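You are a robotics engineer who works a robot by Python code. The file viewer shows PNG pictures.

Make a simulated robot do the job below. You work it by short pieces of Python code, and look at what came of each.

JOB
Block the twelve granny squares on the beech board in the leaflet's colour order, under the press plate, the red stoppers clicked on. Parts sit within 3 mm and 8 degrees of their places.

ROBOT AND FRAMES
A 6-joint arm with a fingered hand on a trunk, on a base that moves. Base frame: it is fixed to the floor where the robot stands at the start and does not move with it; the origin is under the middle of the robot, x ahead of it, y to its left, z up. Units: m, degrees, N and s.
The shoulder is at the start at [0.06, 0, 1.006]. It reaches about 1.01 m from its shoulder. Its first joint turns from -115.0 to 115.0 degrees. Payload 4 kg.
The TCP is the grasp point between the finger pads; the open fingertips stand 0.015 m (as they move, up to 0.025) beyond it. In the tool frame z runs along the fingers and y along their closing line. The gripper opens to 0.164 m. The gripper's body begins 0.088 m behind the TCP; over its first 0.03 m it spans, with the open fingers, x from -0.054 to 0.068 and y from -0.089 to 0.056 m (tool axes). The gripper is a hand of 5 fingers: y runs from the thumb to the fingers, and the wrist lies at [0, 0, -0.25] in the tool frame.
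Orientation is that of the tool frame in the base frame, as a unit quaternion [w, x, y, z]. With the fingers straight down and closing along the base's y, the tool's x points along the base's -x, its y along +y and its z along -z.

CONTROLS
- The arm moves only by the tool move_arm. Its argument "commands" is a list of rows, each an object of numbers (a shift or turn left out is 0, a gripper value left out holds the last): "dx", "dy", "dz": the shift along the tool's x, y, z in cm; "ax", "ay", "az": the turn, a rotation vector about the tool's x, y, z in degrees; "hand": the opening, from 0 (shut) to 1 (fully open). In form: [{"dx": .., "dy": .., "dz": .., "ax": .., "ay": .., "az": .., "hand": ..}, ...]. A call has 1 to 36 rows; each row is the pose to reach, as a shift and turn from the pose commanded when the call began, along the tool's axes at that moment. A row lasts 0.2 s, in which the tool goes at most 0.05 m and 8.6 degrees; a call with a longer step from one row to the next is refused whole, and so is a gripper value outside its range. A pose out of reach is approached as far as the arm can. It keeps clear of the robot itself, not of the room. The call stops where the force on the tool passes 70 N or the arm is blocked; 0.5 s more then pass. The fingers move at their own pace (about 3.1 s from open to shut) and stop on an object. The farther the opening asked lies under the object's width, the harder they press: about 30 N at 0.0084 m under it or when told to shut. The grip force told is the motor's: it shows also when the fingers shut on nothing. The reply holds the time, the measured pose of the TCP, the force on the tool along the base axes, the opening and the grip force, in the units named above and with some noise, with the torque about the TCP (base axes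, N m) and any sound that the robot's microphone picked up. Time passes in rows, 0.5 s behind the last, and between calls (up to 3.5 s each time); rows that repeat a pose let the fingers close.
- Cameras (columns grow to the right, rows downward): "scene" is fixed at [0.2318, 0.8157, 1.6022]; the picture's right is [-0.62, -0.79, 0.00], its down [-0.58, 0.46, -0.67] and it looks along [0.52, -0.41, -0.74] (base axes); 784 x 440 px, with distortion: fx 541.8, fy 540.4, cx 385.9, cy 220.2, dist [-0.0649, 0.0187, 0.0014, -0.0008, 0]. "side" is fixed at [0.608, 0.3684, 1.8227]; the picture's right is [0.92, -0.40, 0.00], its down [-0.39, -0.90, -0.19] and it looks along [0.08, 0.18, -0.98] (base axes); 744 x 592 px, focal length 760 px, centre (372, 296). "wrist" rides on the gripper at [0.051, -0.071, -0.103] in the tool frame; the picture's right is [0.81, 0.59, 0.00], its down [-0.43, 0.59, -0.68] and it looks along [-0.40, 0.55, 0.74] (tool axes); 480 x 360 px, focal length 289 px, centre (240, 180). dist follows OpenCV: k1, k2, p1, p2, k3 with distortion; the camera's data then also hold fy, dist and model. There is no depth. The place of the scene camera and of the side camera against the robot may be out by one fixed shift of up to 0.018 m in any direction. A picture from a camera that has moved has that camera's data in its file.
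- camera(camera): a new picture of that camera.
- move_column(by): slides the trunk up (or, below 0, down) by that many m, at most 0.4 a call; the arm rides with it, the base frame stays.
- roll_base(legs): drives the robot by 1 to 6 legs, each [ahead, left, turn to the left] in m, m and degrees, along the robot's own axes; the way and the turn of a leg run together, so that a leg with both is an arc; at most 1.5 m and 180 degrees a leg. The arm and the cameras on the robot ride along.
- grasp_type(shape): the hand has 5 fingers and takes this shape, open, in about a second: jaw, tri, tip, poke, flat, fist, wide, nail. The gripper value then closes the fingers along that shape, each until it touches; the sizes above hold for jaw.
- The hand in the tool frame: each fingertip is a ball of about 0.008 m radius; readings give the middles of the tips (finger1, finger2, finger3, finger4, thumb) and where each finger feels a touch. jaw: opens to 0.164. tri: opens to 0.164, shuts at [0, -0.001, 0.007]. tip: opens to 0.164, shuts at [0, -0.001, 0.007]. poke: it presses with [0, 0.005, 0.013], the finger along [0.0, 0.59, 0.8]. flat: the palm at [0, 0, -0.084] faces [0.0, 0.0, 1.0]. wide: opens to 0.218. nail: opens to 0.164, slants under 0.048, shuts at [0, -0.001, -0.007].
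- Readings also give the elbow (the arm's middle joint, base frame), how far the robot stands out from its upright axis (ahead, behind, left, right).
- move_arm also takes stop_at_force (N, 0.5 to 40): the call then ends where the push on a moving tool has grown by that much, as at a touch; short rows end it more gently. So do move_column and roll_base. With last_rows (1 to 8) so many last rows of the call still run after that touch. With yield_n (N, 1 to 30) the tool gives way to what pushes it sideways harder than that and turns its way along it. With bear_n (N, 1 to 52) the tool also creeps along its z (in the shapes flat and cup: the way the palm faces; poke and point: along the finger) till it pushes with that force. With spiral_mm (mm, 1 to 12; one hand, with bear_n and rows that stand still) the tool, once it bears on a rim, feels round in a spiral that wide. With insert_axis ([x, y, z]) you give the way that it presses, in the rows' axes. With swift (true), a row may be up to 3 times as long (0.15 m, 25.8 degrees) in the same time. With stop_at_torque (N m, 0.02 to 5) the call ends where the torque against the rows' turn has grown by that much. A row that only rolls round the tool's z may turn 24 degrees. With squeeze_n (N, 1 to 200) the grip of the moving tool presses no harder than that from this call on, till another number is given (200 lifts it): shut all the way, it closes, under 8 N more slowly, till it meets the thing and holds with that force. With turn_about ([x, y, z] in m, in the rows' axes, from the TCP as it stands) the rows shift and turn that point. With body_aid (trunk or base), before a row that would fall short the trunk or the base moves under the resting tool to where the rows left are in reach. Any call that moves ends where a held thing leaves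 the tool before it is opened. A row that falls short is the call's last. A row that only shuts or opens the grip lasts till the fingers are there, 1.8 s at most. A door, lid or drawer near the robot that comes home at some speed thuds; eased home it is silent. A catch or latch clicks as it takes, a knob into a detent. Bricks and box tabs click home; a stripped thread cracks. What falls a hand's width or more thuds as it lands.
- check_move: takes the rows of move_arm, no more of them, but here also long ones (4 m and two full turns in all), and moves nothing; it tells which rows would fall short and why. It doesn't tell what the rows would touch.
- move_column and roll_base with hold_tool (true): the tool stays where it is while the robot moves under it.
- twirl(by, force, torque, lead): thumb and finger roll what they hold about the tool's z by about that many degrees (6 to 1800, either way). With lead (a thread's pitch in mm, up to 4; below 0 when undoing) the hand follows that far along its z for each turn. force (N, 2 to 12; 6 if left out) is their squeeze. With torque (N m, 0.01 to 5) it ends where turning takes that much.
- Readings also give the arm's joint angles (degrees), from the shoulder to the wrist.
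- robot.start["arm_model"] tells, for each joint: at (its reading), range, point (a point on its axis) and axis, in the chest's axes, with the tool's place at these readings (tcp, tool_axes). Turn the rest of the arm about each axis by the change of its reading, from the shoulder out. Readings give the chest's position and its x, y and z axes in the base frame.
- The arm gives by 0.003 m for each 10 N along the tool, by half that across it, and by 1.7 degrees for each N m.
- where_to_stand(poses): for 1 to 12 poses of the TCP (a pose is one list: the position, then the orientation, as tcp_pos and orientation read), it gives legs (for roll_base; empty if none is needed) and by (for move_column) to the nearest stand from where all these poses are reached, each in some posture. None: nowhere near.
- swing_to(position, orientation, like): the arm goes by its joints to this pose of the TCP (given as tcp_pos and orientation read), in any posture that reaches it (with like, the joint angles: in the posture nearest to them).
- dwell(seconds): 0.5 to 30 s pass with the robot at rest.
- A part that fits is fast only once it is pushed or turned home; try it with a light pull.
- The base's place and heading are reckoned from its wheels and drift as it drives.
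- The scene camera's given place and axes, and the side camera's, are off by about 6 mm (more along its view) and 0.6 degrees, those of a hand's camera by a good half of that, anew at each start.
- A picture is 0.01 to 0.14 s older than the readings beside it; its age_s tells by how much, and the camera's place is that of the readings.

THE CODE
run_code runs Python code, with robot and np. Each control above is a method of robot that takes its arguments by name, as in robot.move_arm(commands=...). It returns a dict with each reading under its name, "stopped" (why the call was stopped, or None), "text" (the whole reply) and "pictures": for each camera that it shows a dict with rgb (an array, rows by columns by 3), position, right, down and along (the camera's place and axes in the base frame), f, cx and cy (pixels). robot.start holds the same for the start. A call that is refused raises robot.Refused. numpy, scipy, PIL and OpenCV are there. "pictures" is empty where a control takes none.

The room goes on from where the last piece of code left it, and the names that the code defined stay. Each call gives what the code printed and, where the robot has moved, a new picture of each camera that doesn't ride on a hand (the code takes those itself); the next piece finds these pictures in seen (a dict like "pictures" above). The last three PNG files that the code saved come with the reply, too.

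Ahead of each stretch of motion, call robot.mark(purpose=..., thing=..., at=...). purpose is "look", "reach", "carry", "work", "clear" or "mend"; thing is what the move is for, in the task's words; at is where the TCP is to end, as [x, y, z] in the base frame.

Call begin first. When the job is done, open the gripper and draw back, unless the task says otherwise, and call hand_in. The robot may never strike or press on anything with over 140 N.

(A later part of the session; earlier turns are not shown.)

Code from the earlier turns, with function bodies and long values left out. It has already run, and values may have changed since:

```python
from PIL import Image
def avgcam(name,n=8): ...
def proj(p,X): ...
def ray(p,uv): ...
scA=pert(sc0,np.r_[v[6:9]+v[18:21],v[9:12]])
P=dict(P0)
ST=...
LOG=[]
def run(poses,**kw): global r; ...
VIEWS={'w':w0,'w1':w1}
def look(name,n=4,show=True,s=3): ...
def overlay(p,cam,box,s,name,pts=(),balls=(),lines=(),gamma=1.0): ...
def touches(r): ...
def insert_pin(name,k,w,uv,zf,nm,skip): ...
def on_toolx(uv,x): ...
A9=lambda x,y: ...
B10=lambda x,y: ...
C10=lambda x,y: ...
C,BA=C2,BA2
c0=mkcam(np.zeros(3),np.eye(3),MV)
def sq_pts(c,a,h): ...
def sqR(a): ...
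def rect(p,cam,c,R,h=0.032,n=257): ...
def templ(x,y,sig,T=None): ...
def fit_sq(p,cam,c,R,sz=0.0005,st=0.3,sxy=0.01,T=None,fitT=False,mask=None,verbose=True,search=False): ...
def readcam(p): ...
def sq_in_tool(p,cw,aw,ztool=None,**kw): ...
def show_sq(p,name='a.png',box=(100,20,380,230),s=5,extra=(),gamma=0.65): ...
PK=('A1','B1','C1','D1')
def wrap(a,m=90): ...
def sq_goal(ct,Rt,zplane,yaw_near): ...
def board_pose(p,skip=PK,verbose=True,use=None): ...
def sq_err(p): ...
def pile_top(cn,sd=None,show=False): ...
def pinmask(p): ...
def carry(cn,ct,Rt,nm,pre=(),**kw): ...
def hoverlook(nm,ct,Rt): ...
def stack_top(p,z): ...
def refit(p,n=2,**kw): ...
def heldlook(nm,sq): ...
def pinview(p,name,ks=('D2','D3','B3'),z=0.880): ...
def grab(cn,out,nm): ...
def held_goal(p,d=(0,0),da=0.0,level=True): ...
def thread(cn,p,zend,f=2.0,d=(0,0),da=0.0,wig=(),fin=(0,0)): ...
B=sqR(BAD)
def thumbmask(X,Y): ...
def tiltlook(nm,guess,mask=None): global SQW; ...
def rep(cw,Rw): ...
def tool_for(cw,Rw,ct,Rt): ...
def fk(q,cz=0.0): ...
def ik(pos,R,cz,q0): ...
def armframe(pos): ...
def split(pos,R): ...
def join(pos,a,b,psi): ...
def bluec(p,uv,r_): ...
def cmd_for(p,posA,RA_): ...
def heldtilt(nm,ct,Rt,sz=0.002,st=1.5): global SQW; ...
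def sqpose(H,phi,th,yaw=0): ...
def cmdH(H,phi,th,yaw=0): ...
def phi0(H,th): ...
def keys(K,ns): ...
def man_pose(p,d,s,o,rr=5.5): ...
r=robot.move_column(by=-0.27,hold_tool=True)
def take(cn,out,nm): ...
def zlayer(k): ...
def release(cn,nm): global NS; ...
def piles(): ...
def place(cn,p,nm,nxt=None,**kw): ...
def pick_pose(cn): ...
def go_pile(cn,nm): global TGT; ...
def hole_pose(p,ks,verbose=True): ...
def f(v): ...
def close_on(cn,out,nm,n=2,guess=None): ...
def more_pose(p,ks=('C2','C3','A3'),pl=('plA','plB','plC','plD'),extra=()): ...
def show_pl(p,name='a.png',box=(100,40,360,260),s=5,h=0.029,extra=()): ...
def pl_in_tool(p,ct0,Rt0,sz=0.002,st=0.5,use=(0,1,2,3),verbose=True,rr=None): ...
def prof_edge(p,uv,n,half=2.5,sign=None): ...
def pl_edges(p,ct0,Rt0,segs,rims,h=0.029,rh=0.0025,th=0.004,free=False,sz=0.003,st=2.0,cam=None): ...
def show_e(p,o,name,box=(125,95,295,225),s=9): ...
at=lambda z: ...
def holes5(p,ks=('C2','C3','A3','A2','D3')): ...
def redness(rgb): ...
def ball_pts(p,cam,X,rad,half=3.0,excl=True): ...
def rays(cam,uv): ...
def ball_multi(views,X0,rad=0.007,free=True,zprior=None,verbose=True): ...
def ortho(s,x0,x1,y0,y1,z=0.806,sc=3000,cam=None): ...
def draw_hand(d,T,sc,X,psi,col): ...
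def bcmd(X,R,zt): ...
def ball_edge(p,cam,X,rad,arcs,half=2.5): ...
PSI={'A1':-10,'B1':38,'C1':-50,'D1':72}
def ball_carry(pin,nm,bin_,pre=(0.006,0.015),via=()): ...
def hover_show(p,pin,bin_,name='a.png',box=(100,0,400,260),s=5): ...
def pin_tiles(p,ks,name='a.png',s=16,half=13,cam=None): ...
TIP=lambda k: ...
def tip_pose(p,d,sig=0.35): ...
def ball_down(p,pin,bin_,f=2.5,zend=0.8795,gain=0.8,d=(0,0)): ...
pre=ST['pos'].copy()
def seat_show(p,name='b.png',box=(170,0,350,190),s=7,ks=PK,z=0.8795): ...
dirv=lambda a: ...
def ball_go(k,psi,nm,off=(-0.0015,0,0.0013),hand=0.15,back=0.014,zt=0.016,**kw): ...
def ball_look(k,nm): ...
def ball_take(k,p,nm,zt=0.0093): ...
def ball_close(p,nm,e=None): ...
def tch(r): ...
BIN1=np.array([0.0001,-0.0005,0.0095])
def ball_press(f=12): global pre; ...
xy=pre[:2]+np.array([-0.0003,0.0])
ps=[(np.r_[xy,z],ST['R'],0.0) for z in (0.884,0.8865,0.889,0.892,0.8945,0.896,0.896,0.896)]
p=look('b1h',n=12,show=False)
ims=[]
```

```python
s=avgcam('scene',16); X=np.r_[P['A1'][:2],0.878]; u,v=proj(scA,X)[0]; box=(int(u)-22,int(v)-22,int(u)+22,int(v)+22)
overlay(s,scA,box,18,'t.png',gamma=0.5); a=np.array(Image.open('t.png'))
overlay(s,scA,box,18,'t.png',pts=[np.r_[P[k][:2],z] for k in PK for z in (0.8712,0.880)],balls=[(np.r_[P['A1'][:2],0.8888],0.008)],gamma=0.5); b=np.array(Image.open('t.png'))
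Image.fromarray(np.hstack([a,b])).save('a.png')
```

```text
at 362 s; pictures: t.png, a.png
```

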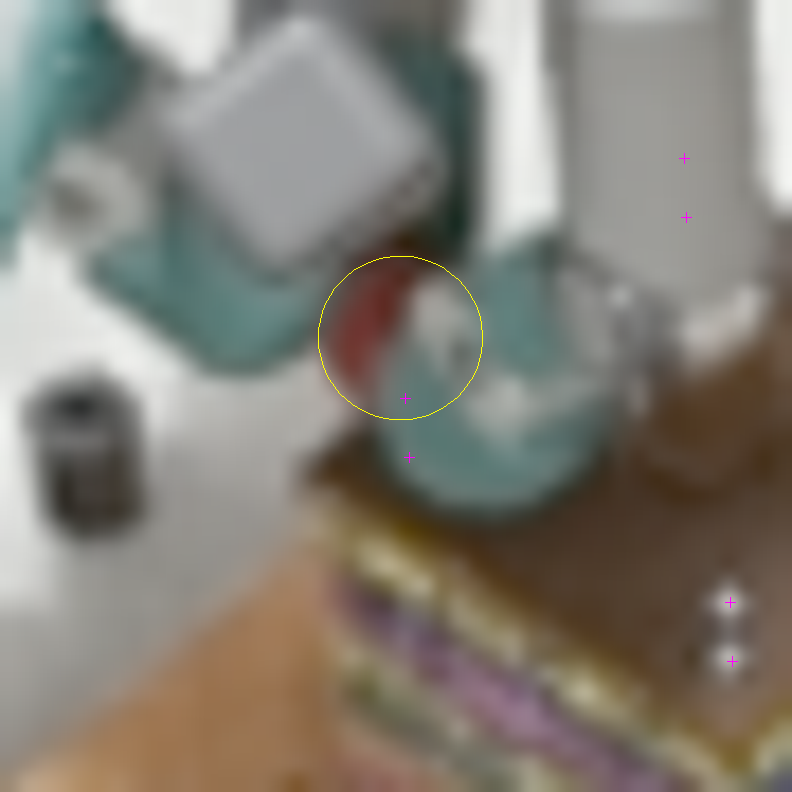

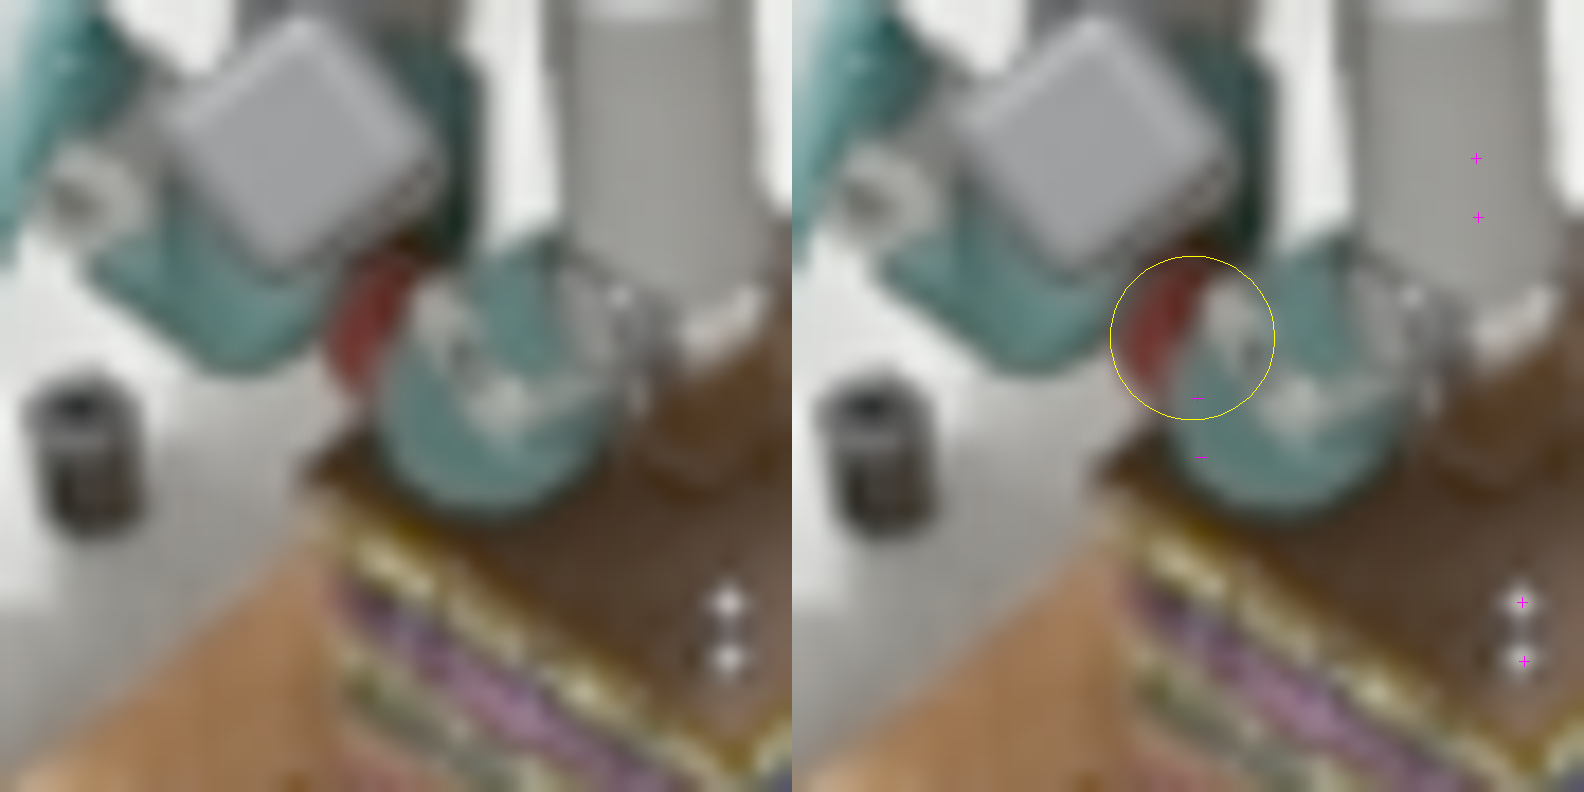

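```python
ps=[(np.r_[xy,z],ST['R'],None) for z in (0.894,0.8915,0.889,0.8875,0.8865)]
robot.mark(purpose='work',thing='red stopper',at=[float(x) for x in ps[-1][0]])
run(ps,stop_at_force=4)
if not r['stopped']:
    print('snap again:',ball_press())
p=look('b1i',n=6,show=False); readcam(p); board_pose(p); hover_show(p,'A1',BIN1,'b.png'); print(ST['pos'])
```

```text
t 363.7 pos [0.7662, 0.4767, 0.8893] err [ 0.8 -0.9  2.8] [0.08 0.08 0.16] F [-0.3, -0.5, 0.9] T [-0.01, -0.01, 0.01] w 0.0112 ff 8.3 stop None
   > touch: [-, [0.0033, 0.0062, 0.0074], [-0.0044, 0.0063, 0.0085], -, [-0.0001, -0.008, 0.0071]]
   > joints allow a turn about the tool's z of: [140.0, -200.0]
t 365.1 pos [0.7661, 0.4758, 0.8868] err [ 0.7 -1.8  0.3] [ 0.32 -0.16  0.16] F [0.5, 0.2, 11.4] T [-0.03, 0.04, -0.01] w 0.0113 ff 21.4 stop None
   > mean force: [-0.33, -0.11, 9.99]
   > touch: [-, [0.0024, 0.0063, 0.0075], [-0.0042, 0.0055, 0.0078], -, [0.0004, -0.008, 0.0078]]
   > joints allow a turn about the tool's z of: [140.0, -200.0]
snap again: False
b1i cam-derived tool - cmd mm [ 1.1  -2.64  7.57] deg [ 0.12 -0.09  0.18]
board pnp rms 0.09 tool [0.7661  0.47586 0.88762] -cmd [ 0.67 -1.71  7.59] -read [-0.21  0.5   0.42] rot [ 0.21 -0.12  0.2 ] ['A3', 'C3', 'D2']
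ball - pin (u,v,z) mm [ 0.7   0.44 -1.88]
[0.76543459 0.47756966 0.880028  ]
at 365 s; pictures: scene, side, b.png
```

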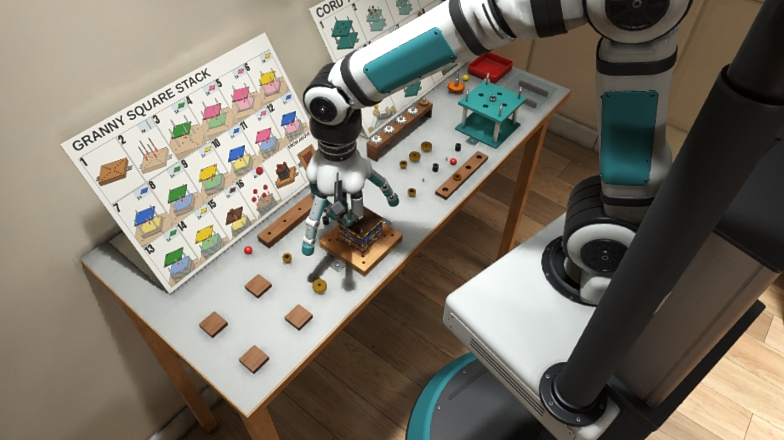

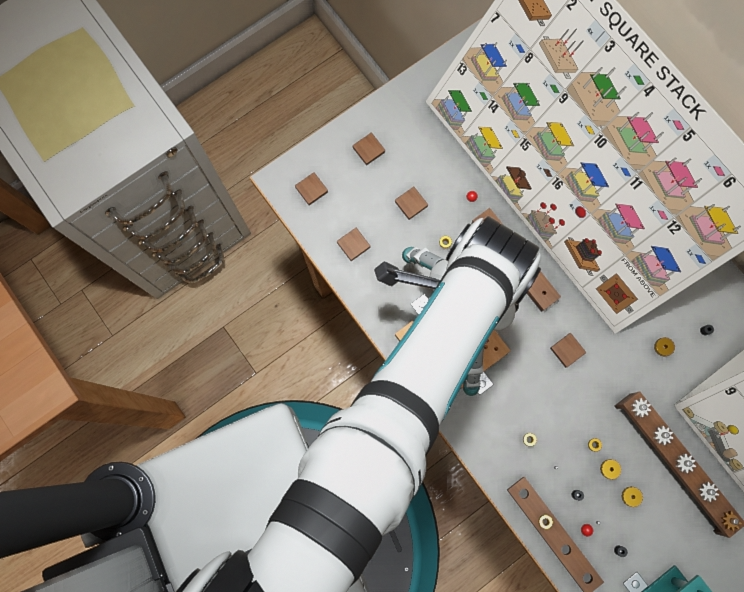

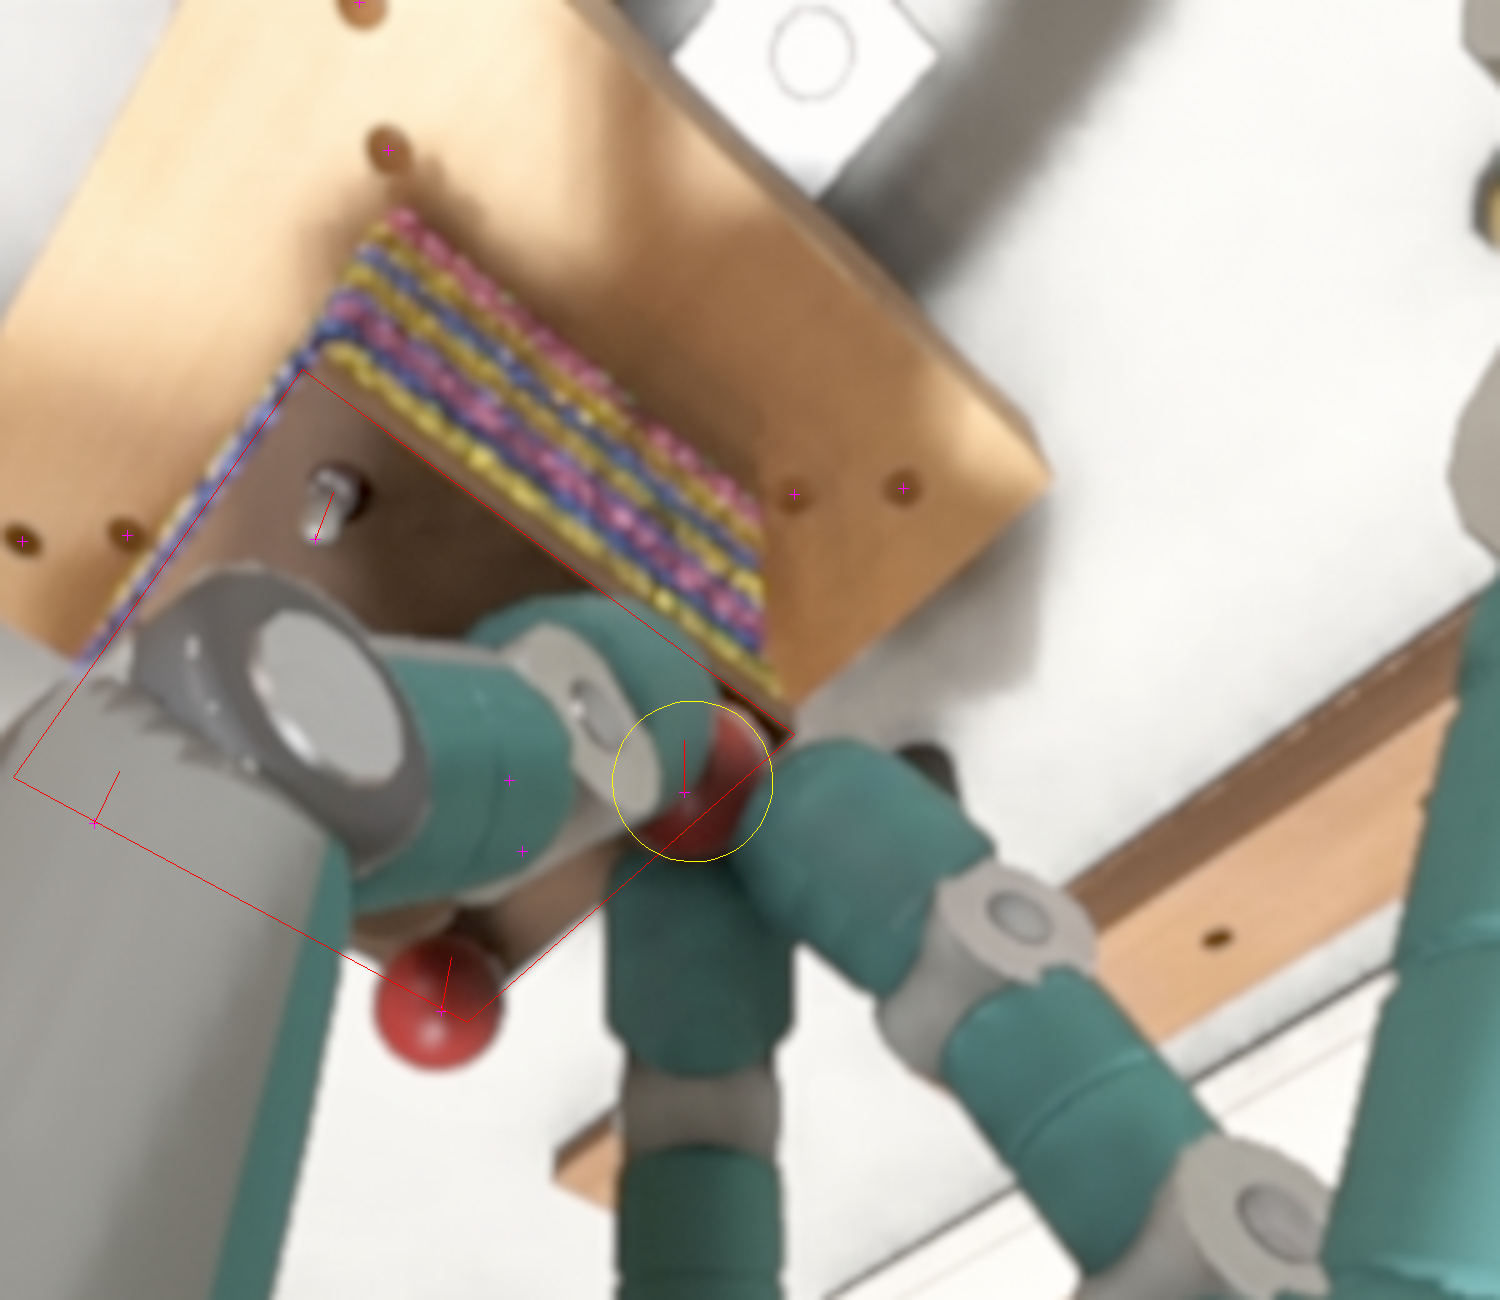

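```python
def ball_free(nm,hand=0.15):
    g=np.r_[ST['pos'][:2],0.8858]
    robot.mark(purpose='clear',thing='red stopper',at=[float(x) for x in g])
    run([(g-[0,0,0.002],ST['R'],0.0),(g,ST['R'],0.0),(g,ST['R'],hand)],squeeze_n=6)
    p=look(nm,n=8,show=False); readcam(p); board_pose(p); return p
p=ball_free('b1j',0.15); seat_show(p,ks=('A1','B1'),box=(100,0,400,260),s=5,z=0.879)
er=np.array([np.sin(np.radians(36)),np.cos(np.radians(36)),0]); en=np.array([er[1],-er[0],0])
for uv in ((321.75,187.0),(369.5,246.3)):
    for off in (0.008,0.009,0.010):
        d=ray(c0,uv); t=(off-c0['position']@en)/(d@en); X=c0['position']+t*d; print(uv,off,'r',round(X@er*1e3,1),'z',round(X[2]*1e3,1))
e=VIEWS['b1b']; print(e['r']['fingertips'])
# leaflet plane from triangulated marks
print([(k,np.round(B.T@(P[k]-C)+[0,0,C[2]],4)) for k in ('leafL','leafR','h1','h4')])
```

```text
t 367.0 pos [0.7664, 0.4766, 0.8882] err [ 1.  -1.   2.4] [0.32 0.16 0.32] F [-0.6, -0.9, 0.4] T [0.01, 0.03, 0.01] w 0.0247 ff 0.0 stop None
   > joints allow a turn about the tool's z of: [140.0, -200.0]
b1j cam-derived tool - cmd mm [ 0.18 -3.49  0.79] deg [0.05 0.21 0.09]
too few holes
(321.75, 187.0) 0.008 r 38.1 z -7.7
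(321.75, 187.0) 0.009 r 37.2 z -9.0
(321.75, 187.0) 0.01 r 36.4 z -10.2
(369.5, 246.3) 0.008 r 52.7 z -37.4
(369.5, 246.3) 0.009 r 51.6 z -38.2
(369.5, 246.3) 0.01 r 50.6 z -39.1
[[0.1119, -0.0362, -0.0101], [0.0128, 0.0169, 0.0069], [-0.0108, 0.0161, 0.007], [-0.114, -0.037, -0.0107], [-0.0009, -0.0205, 0.006]]
[('leafL', array([0.1835, 0.2995, 0.8066])), ('leafR', array([ 0.1856, -0.1203,  0.8049])), ('h1', array([0.1401, 0.0999, 0.8187])), ('h4', array([ 0.1397, -0.0201,  0.8196]))]
at 367 s; pictures: scene, side, b.png
```

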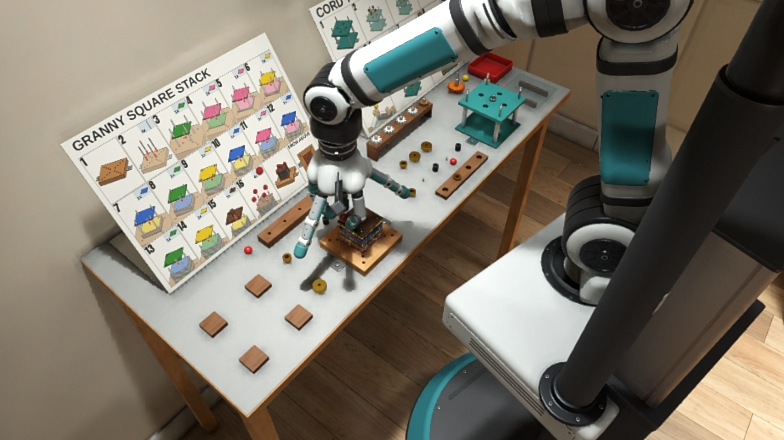

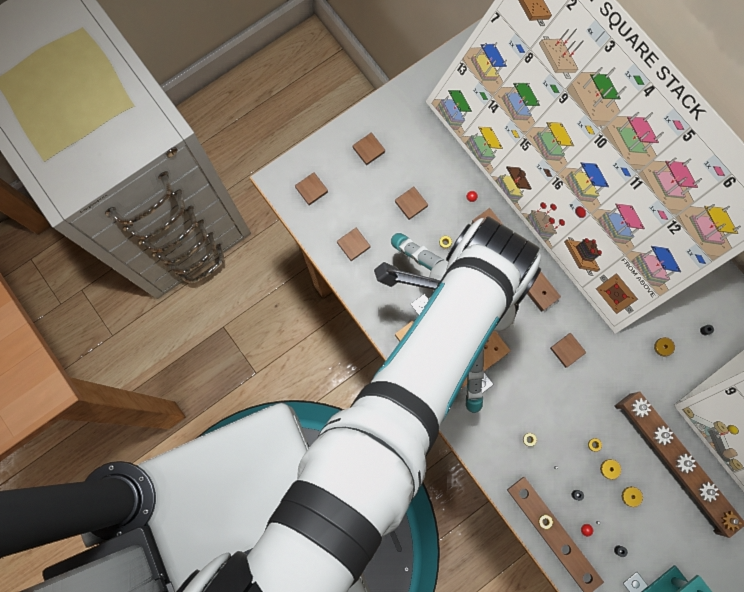

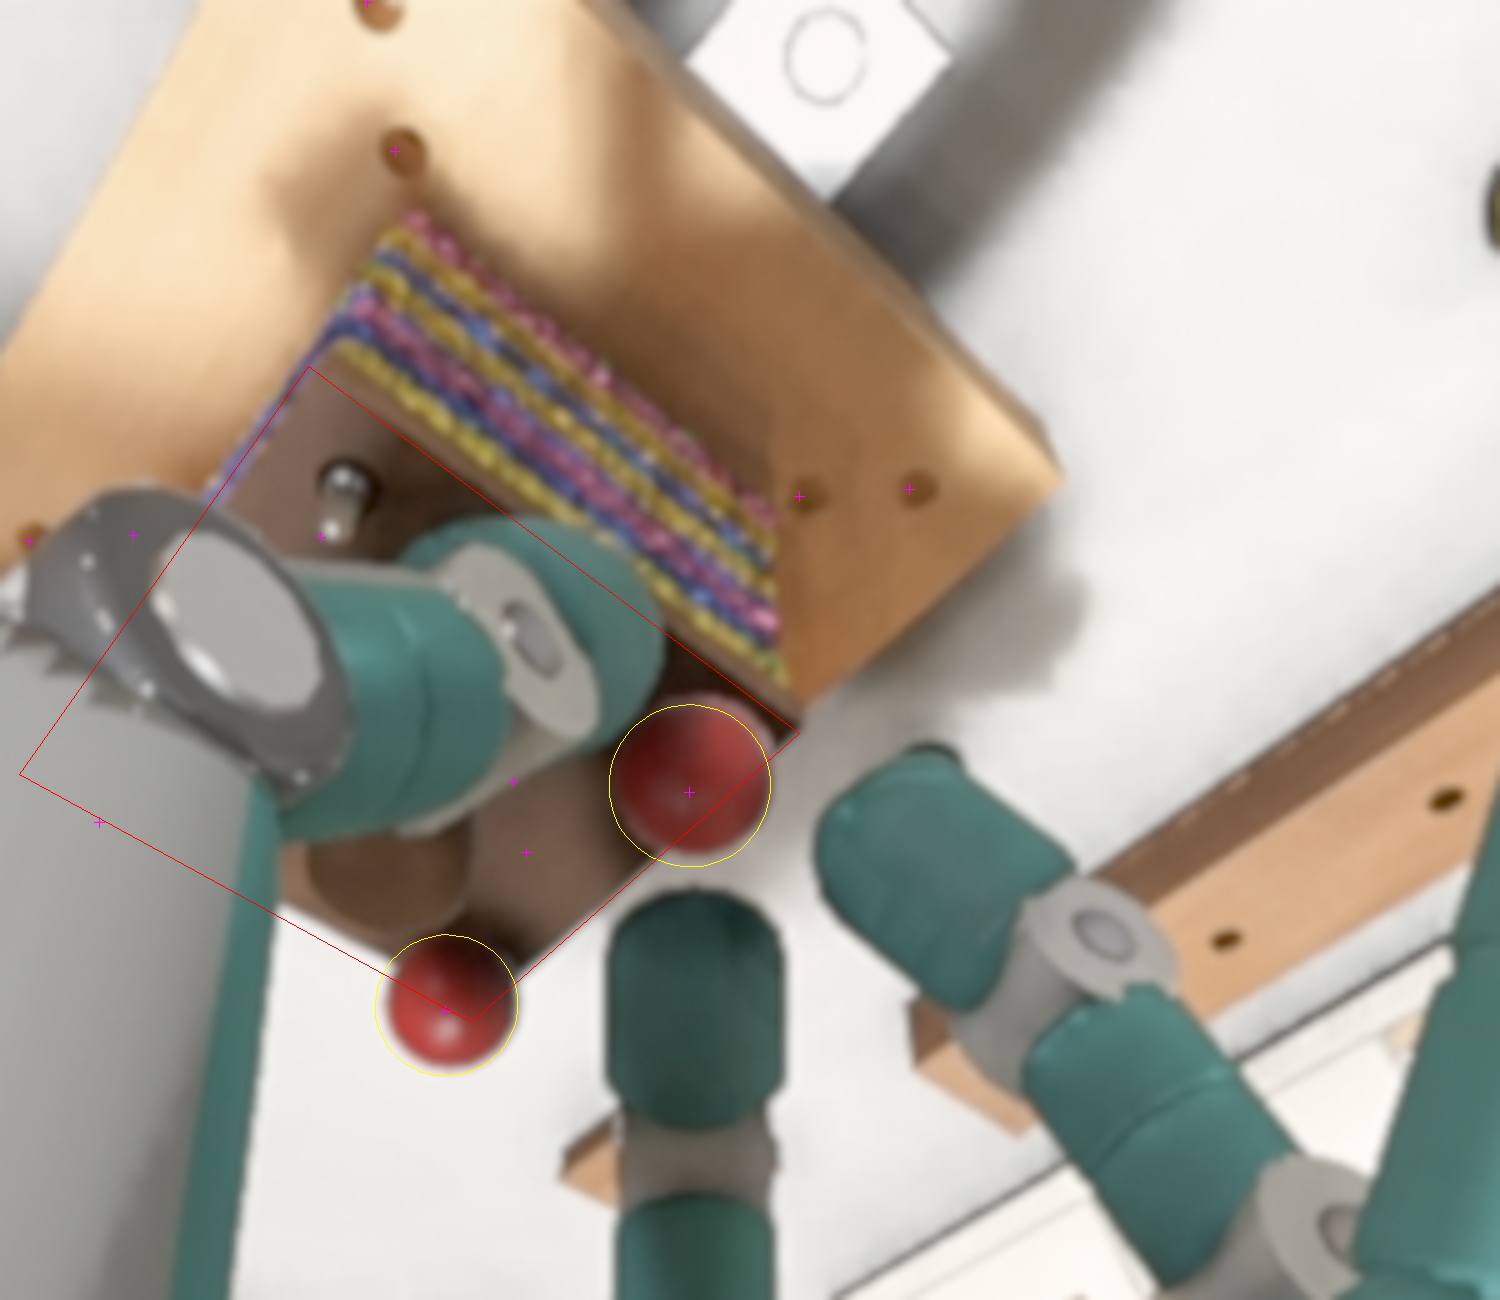

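```python
p=ball_go(3,8,'b3a',off=(-0.0005,-0.0005,0.0016),hand=0.14)
```

```text
t 369.8 pos [0.8622, 0.6297, 0.823] err [-0.1  2.2  2.1] [ 0.09 -0.08  0.28] F [0.4, -0.7, -0.4] T [0.03, 0.0, 0.02] w 0.0227 ff 0.0 stop None
   > joints allow a turn about the tool's z of: [140.0, -200.0]
b3a cam-derived tool - cmd mm [-0.39 -0.36  1.1 ] deg [0.03 0.05 0.07]
ball [861.4  628.36 806.5 ] rad 7.87 n [40] rms 0.48
in tool [ 0.02 -0.65 16.  ]
at 370 s; pictures: scene, side, b.png
```

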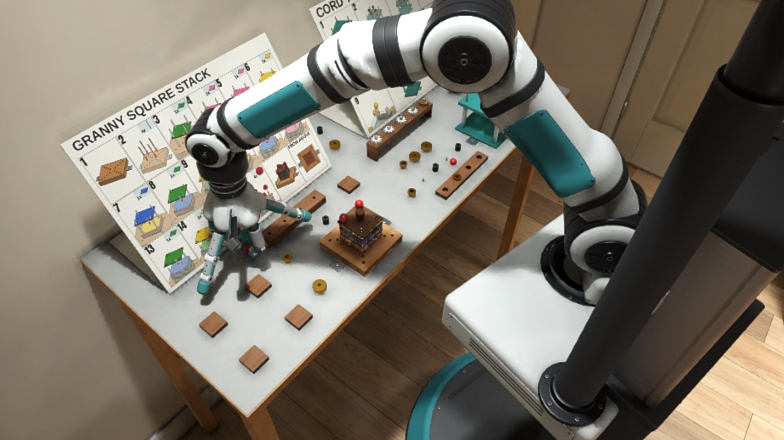

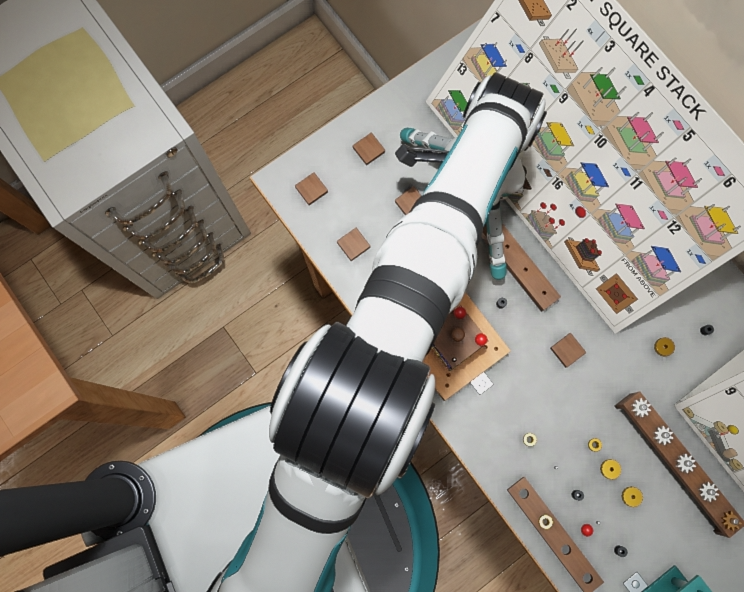

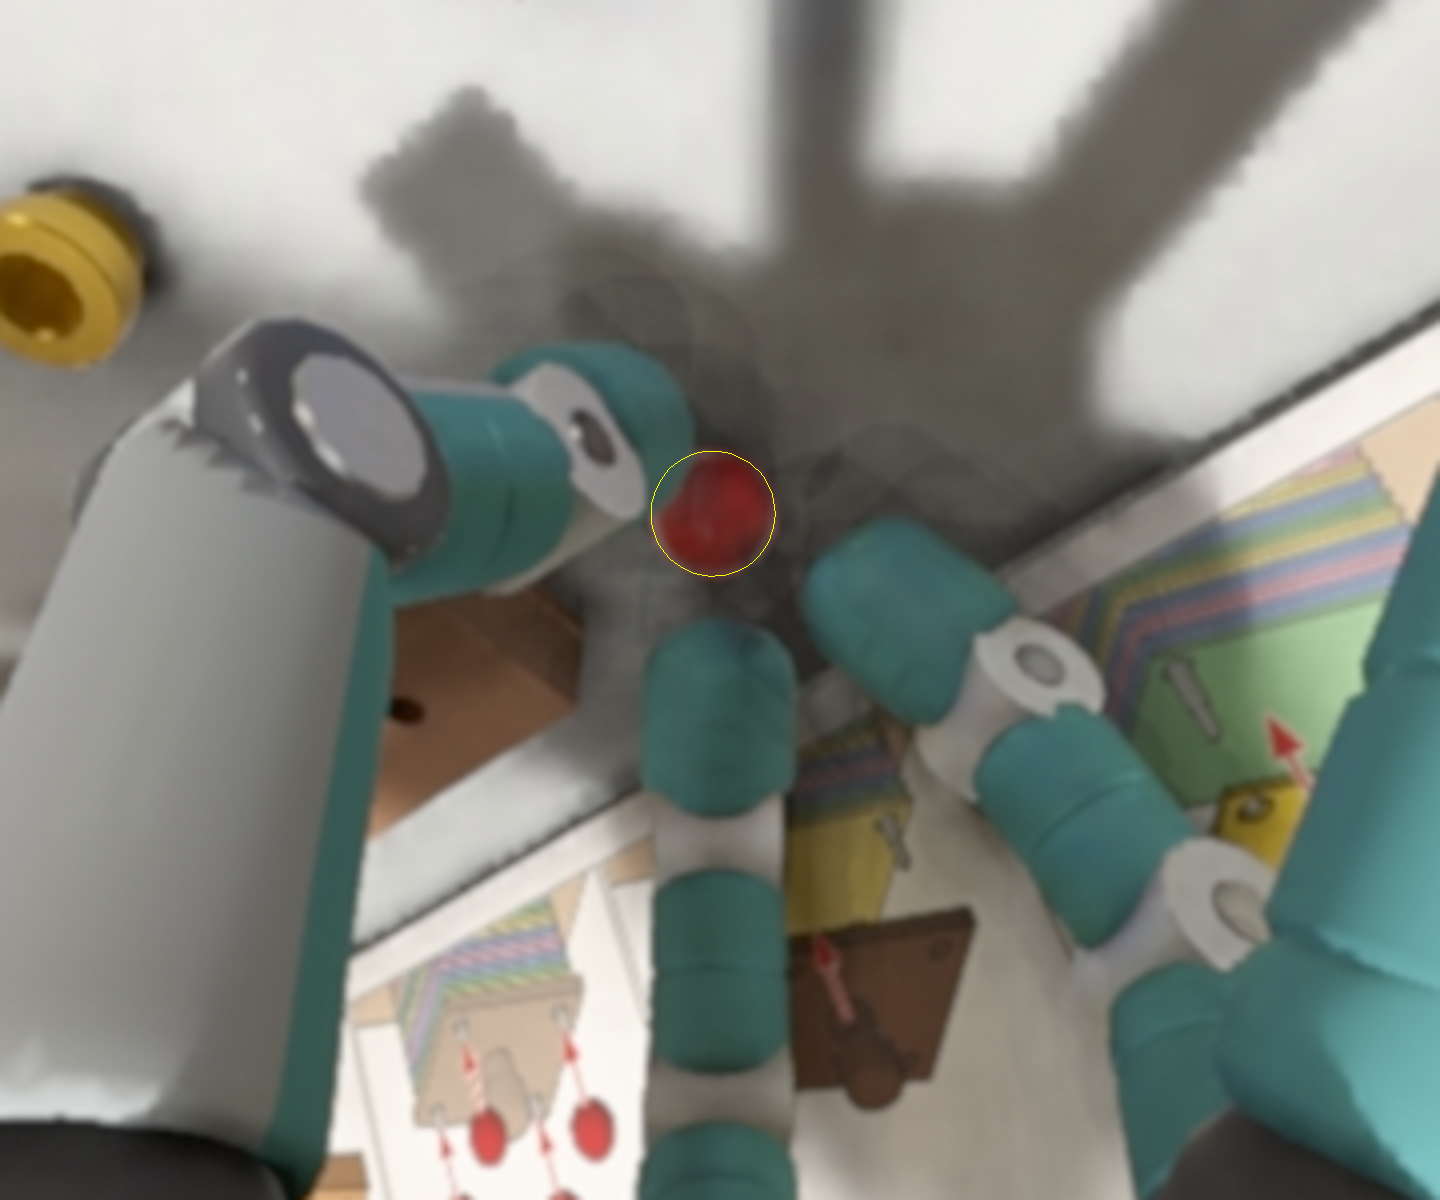

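```python
p,e=ball_take(3,p,'b3b',zt=0.0096); print(e)
if not r['stopped'] and touches(r)==0 and np.linalg.norm(e[:2])<0.0009 and -0.001<e[2]<0.0006: p=ball_close(p,'b3c')
```

```text
t 371.0 pos [0.8619, 0.6271, 0.8163] err [ 0.3 -0.5  1.8] [ 0.09 -0.08  0.28] F [-1.0, 0.9, 0.0] T [-0.02, 0.0, -0.01] w 0.0227 ff 0.0 stop None
   > joints allow a turn about the tool's z of: [140.0, -200.0]
b3b cam-derived tool - cmd mm [ 1.1  -0.58  1.91] deg [-0.06 -0.13  0.06]
ball [862.13 626.95 806.5 ] rad 7.82 n [43] rms 0.38
in tool [-0.1  -0.2   9.85]
[ 0.00010418 -0.00019972  0.0002534 ]
t 372.3 pos [0.8618, 0.6271, 0.8164] err [ 0.2 -0.5  1.9] [ 0.09 -0.08  0.28] F [0.1, 0.3, 0.5] T [0.0, 0.02, 0.02] w 0.01 ff 6.1 stop None
   > mean force: [0.0, 0.0, 0.58]
   > touch: [-, [0.005, 0.0056, 0.0082], [-0.0037, 0.0072, 0.0081], -, [-0.0004, -0.0072, 0.0076]]
   > joints allow a turn about the tool's z of: [140.0, -200.0]
b3c cam-derived tool - cmd mm [ 0.99 -0.59  2.  ] deg [-0.06 -0.12  0.05]
[[0.1079, -0.0352, -0.0046], [0.0084, 0.0112, 0.0073], [-0.0078, 0.0112, 0.006], [-0.1062, -0.0341, -0.0053], [-0.0007, -0.0125, 0.0065]]
at 372 s; pictures: scene, side, b.png, a.png
```

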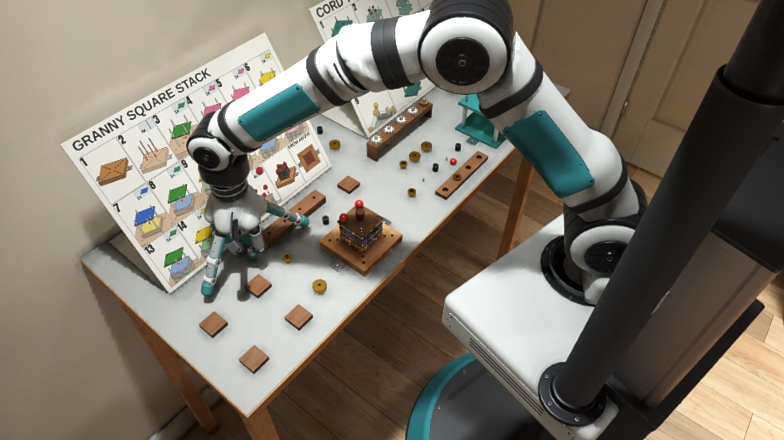

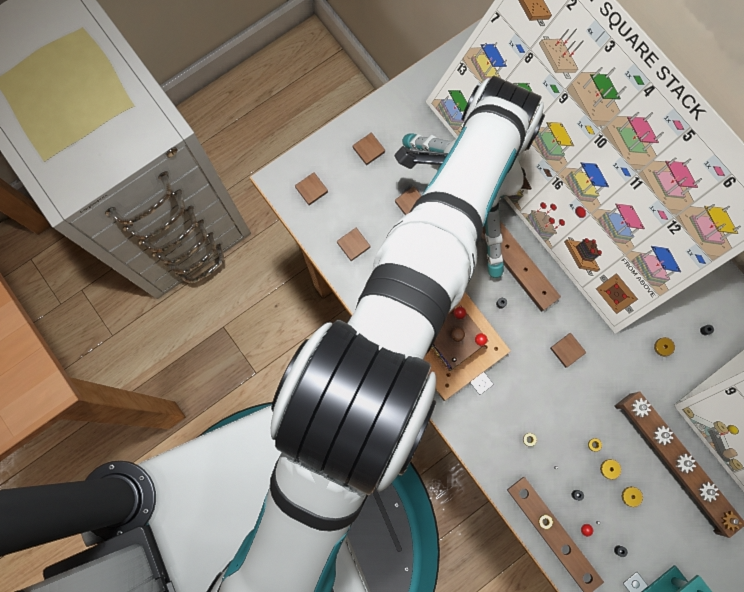

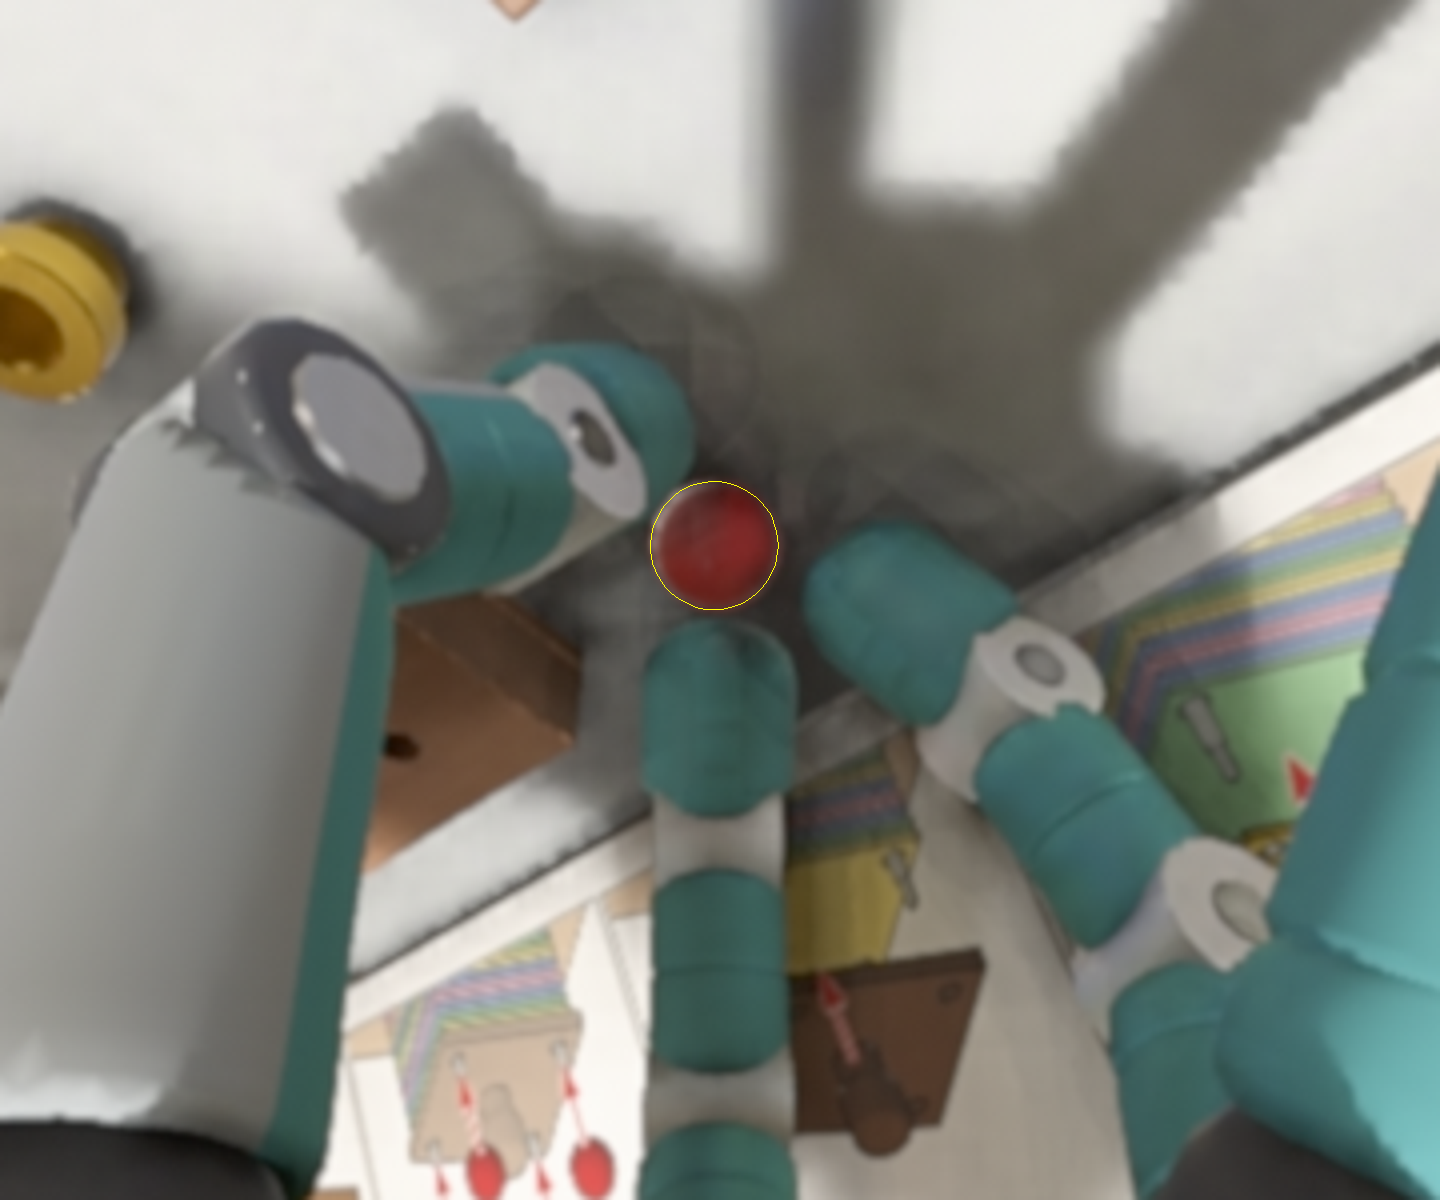

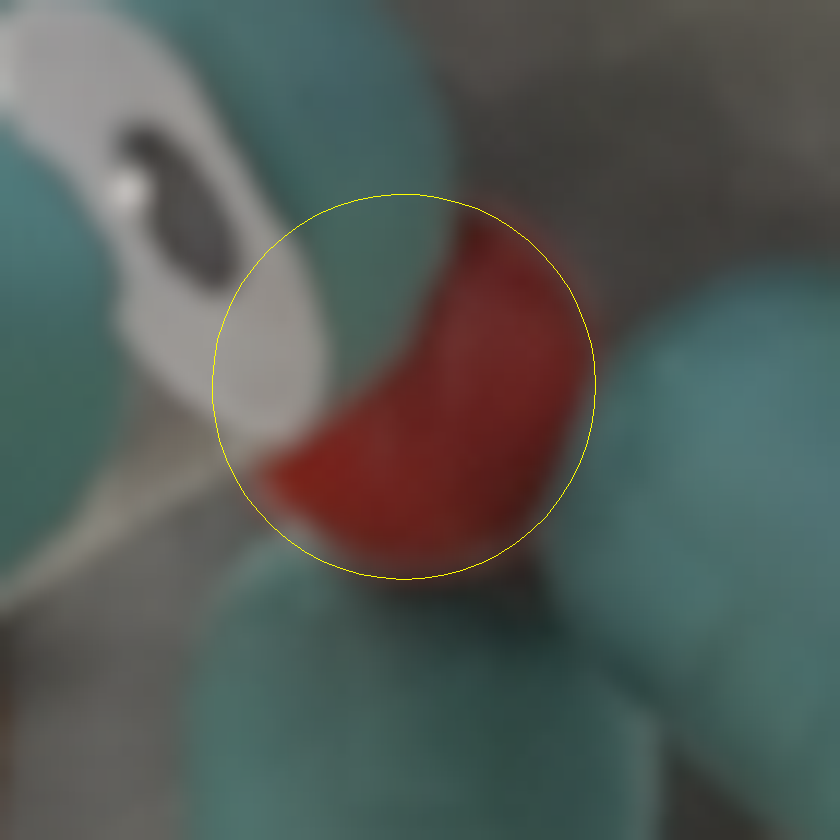

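```python
PSI['D1']=78; BIN3=np.array([0.0001,0.0003,0.0099])
p=ball_carry('D1','b3e',BIN3,pre=(0.002,0.007,0.016)); hover_show(p,'D1',BIN3,'b.png',box=(60,0,420,280),s=4); overlay(p,c0,(205,125,275,195),12,'a.png',balls=[(BIN3,0.008)],gamma=0.6)
```

```text
t 377.6 pos [0.7238, 0.4645, 0.9028] err [ 0.2 -2.8  2.4] [0.48 0.18 0.07] F [-0.5, 0.3, -0.2] T [-0.02, 0.03, 0.0] w 0.0098 ff 5.4 stop None
   > touch: [-, [0.0044, 0.006, 0.0084], [-0.0044, 0.0069, 0.0079], -, [0.0, -0.0073, 0.0091]]
   > joints allow a turn about the tool's z of: [210.0, -130.0]
b3e cam-derived tool - cmd mm [-0.39 -2.14  2.02] deg [ 0.25  0.02 -0.1 ]
board pnp rms 0.04 tool [0.72405 0.46515 0.90293] -cmd [ 0.42 -2.1   2.53] -read [0.53 0.35 0.32] rot [0.37 0.09 0.01] ['B3', 'C2', 'C3']
ball - pin (u,v,z) mm [-0.21 -0.5  13.04]
at 378 s; pictures: scene, side, b.png, a.png
```

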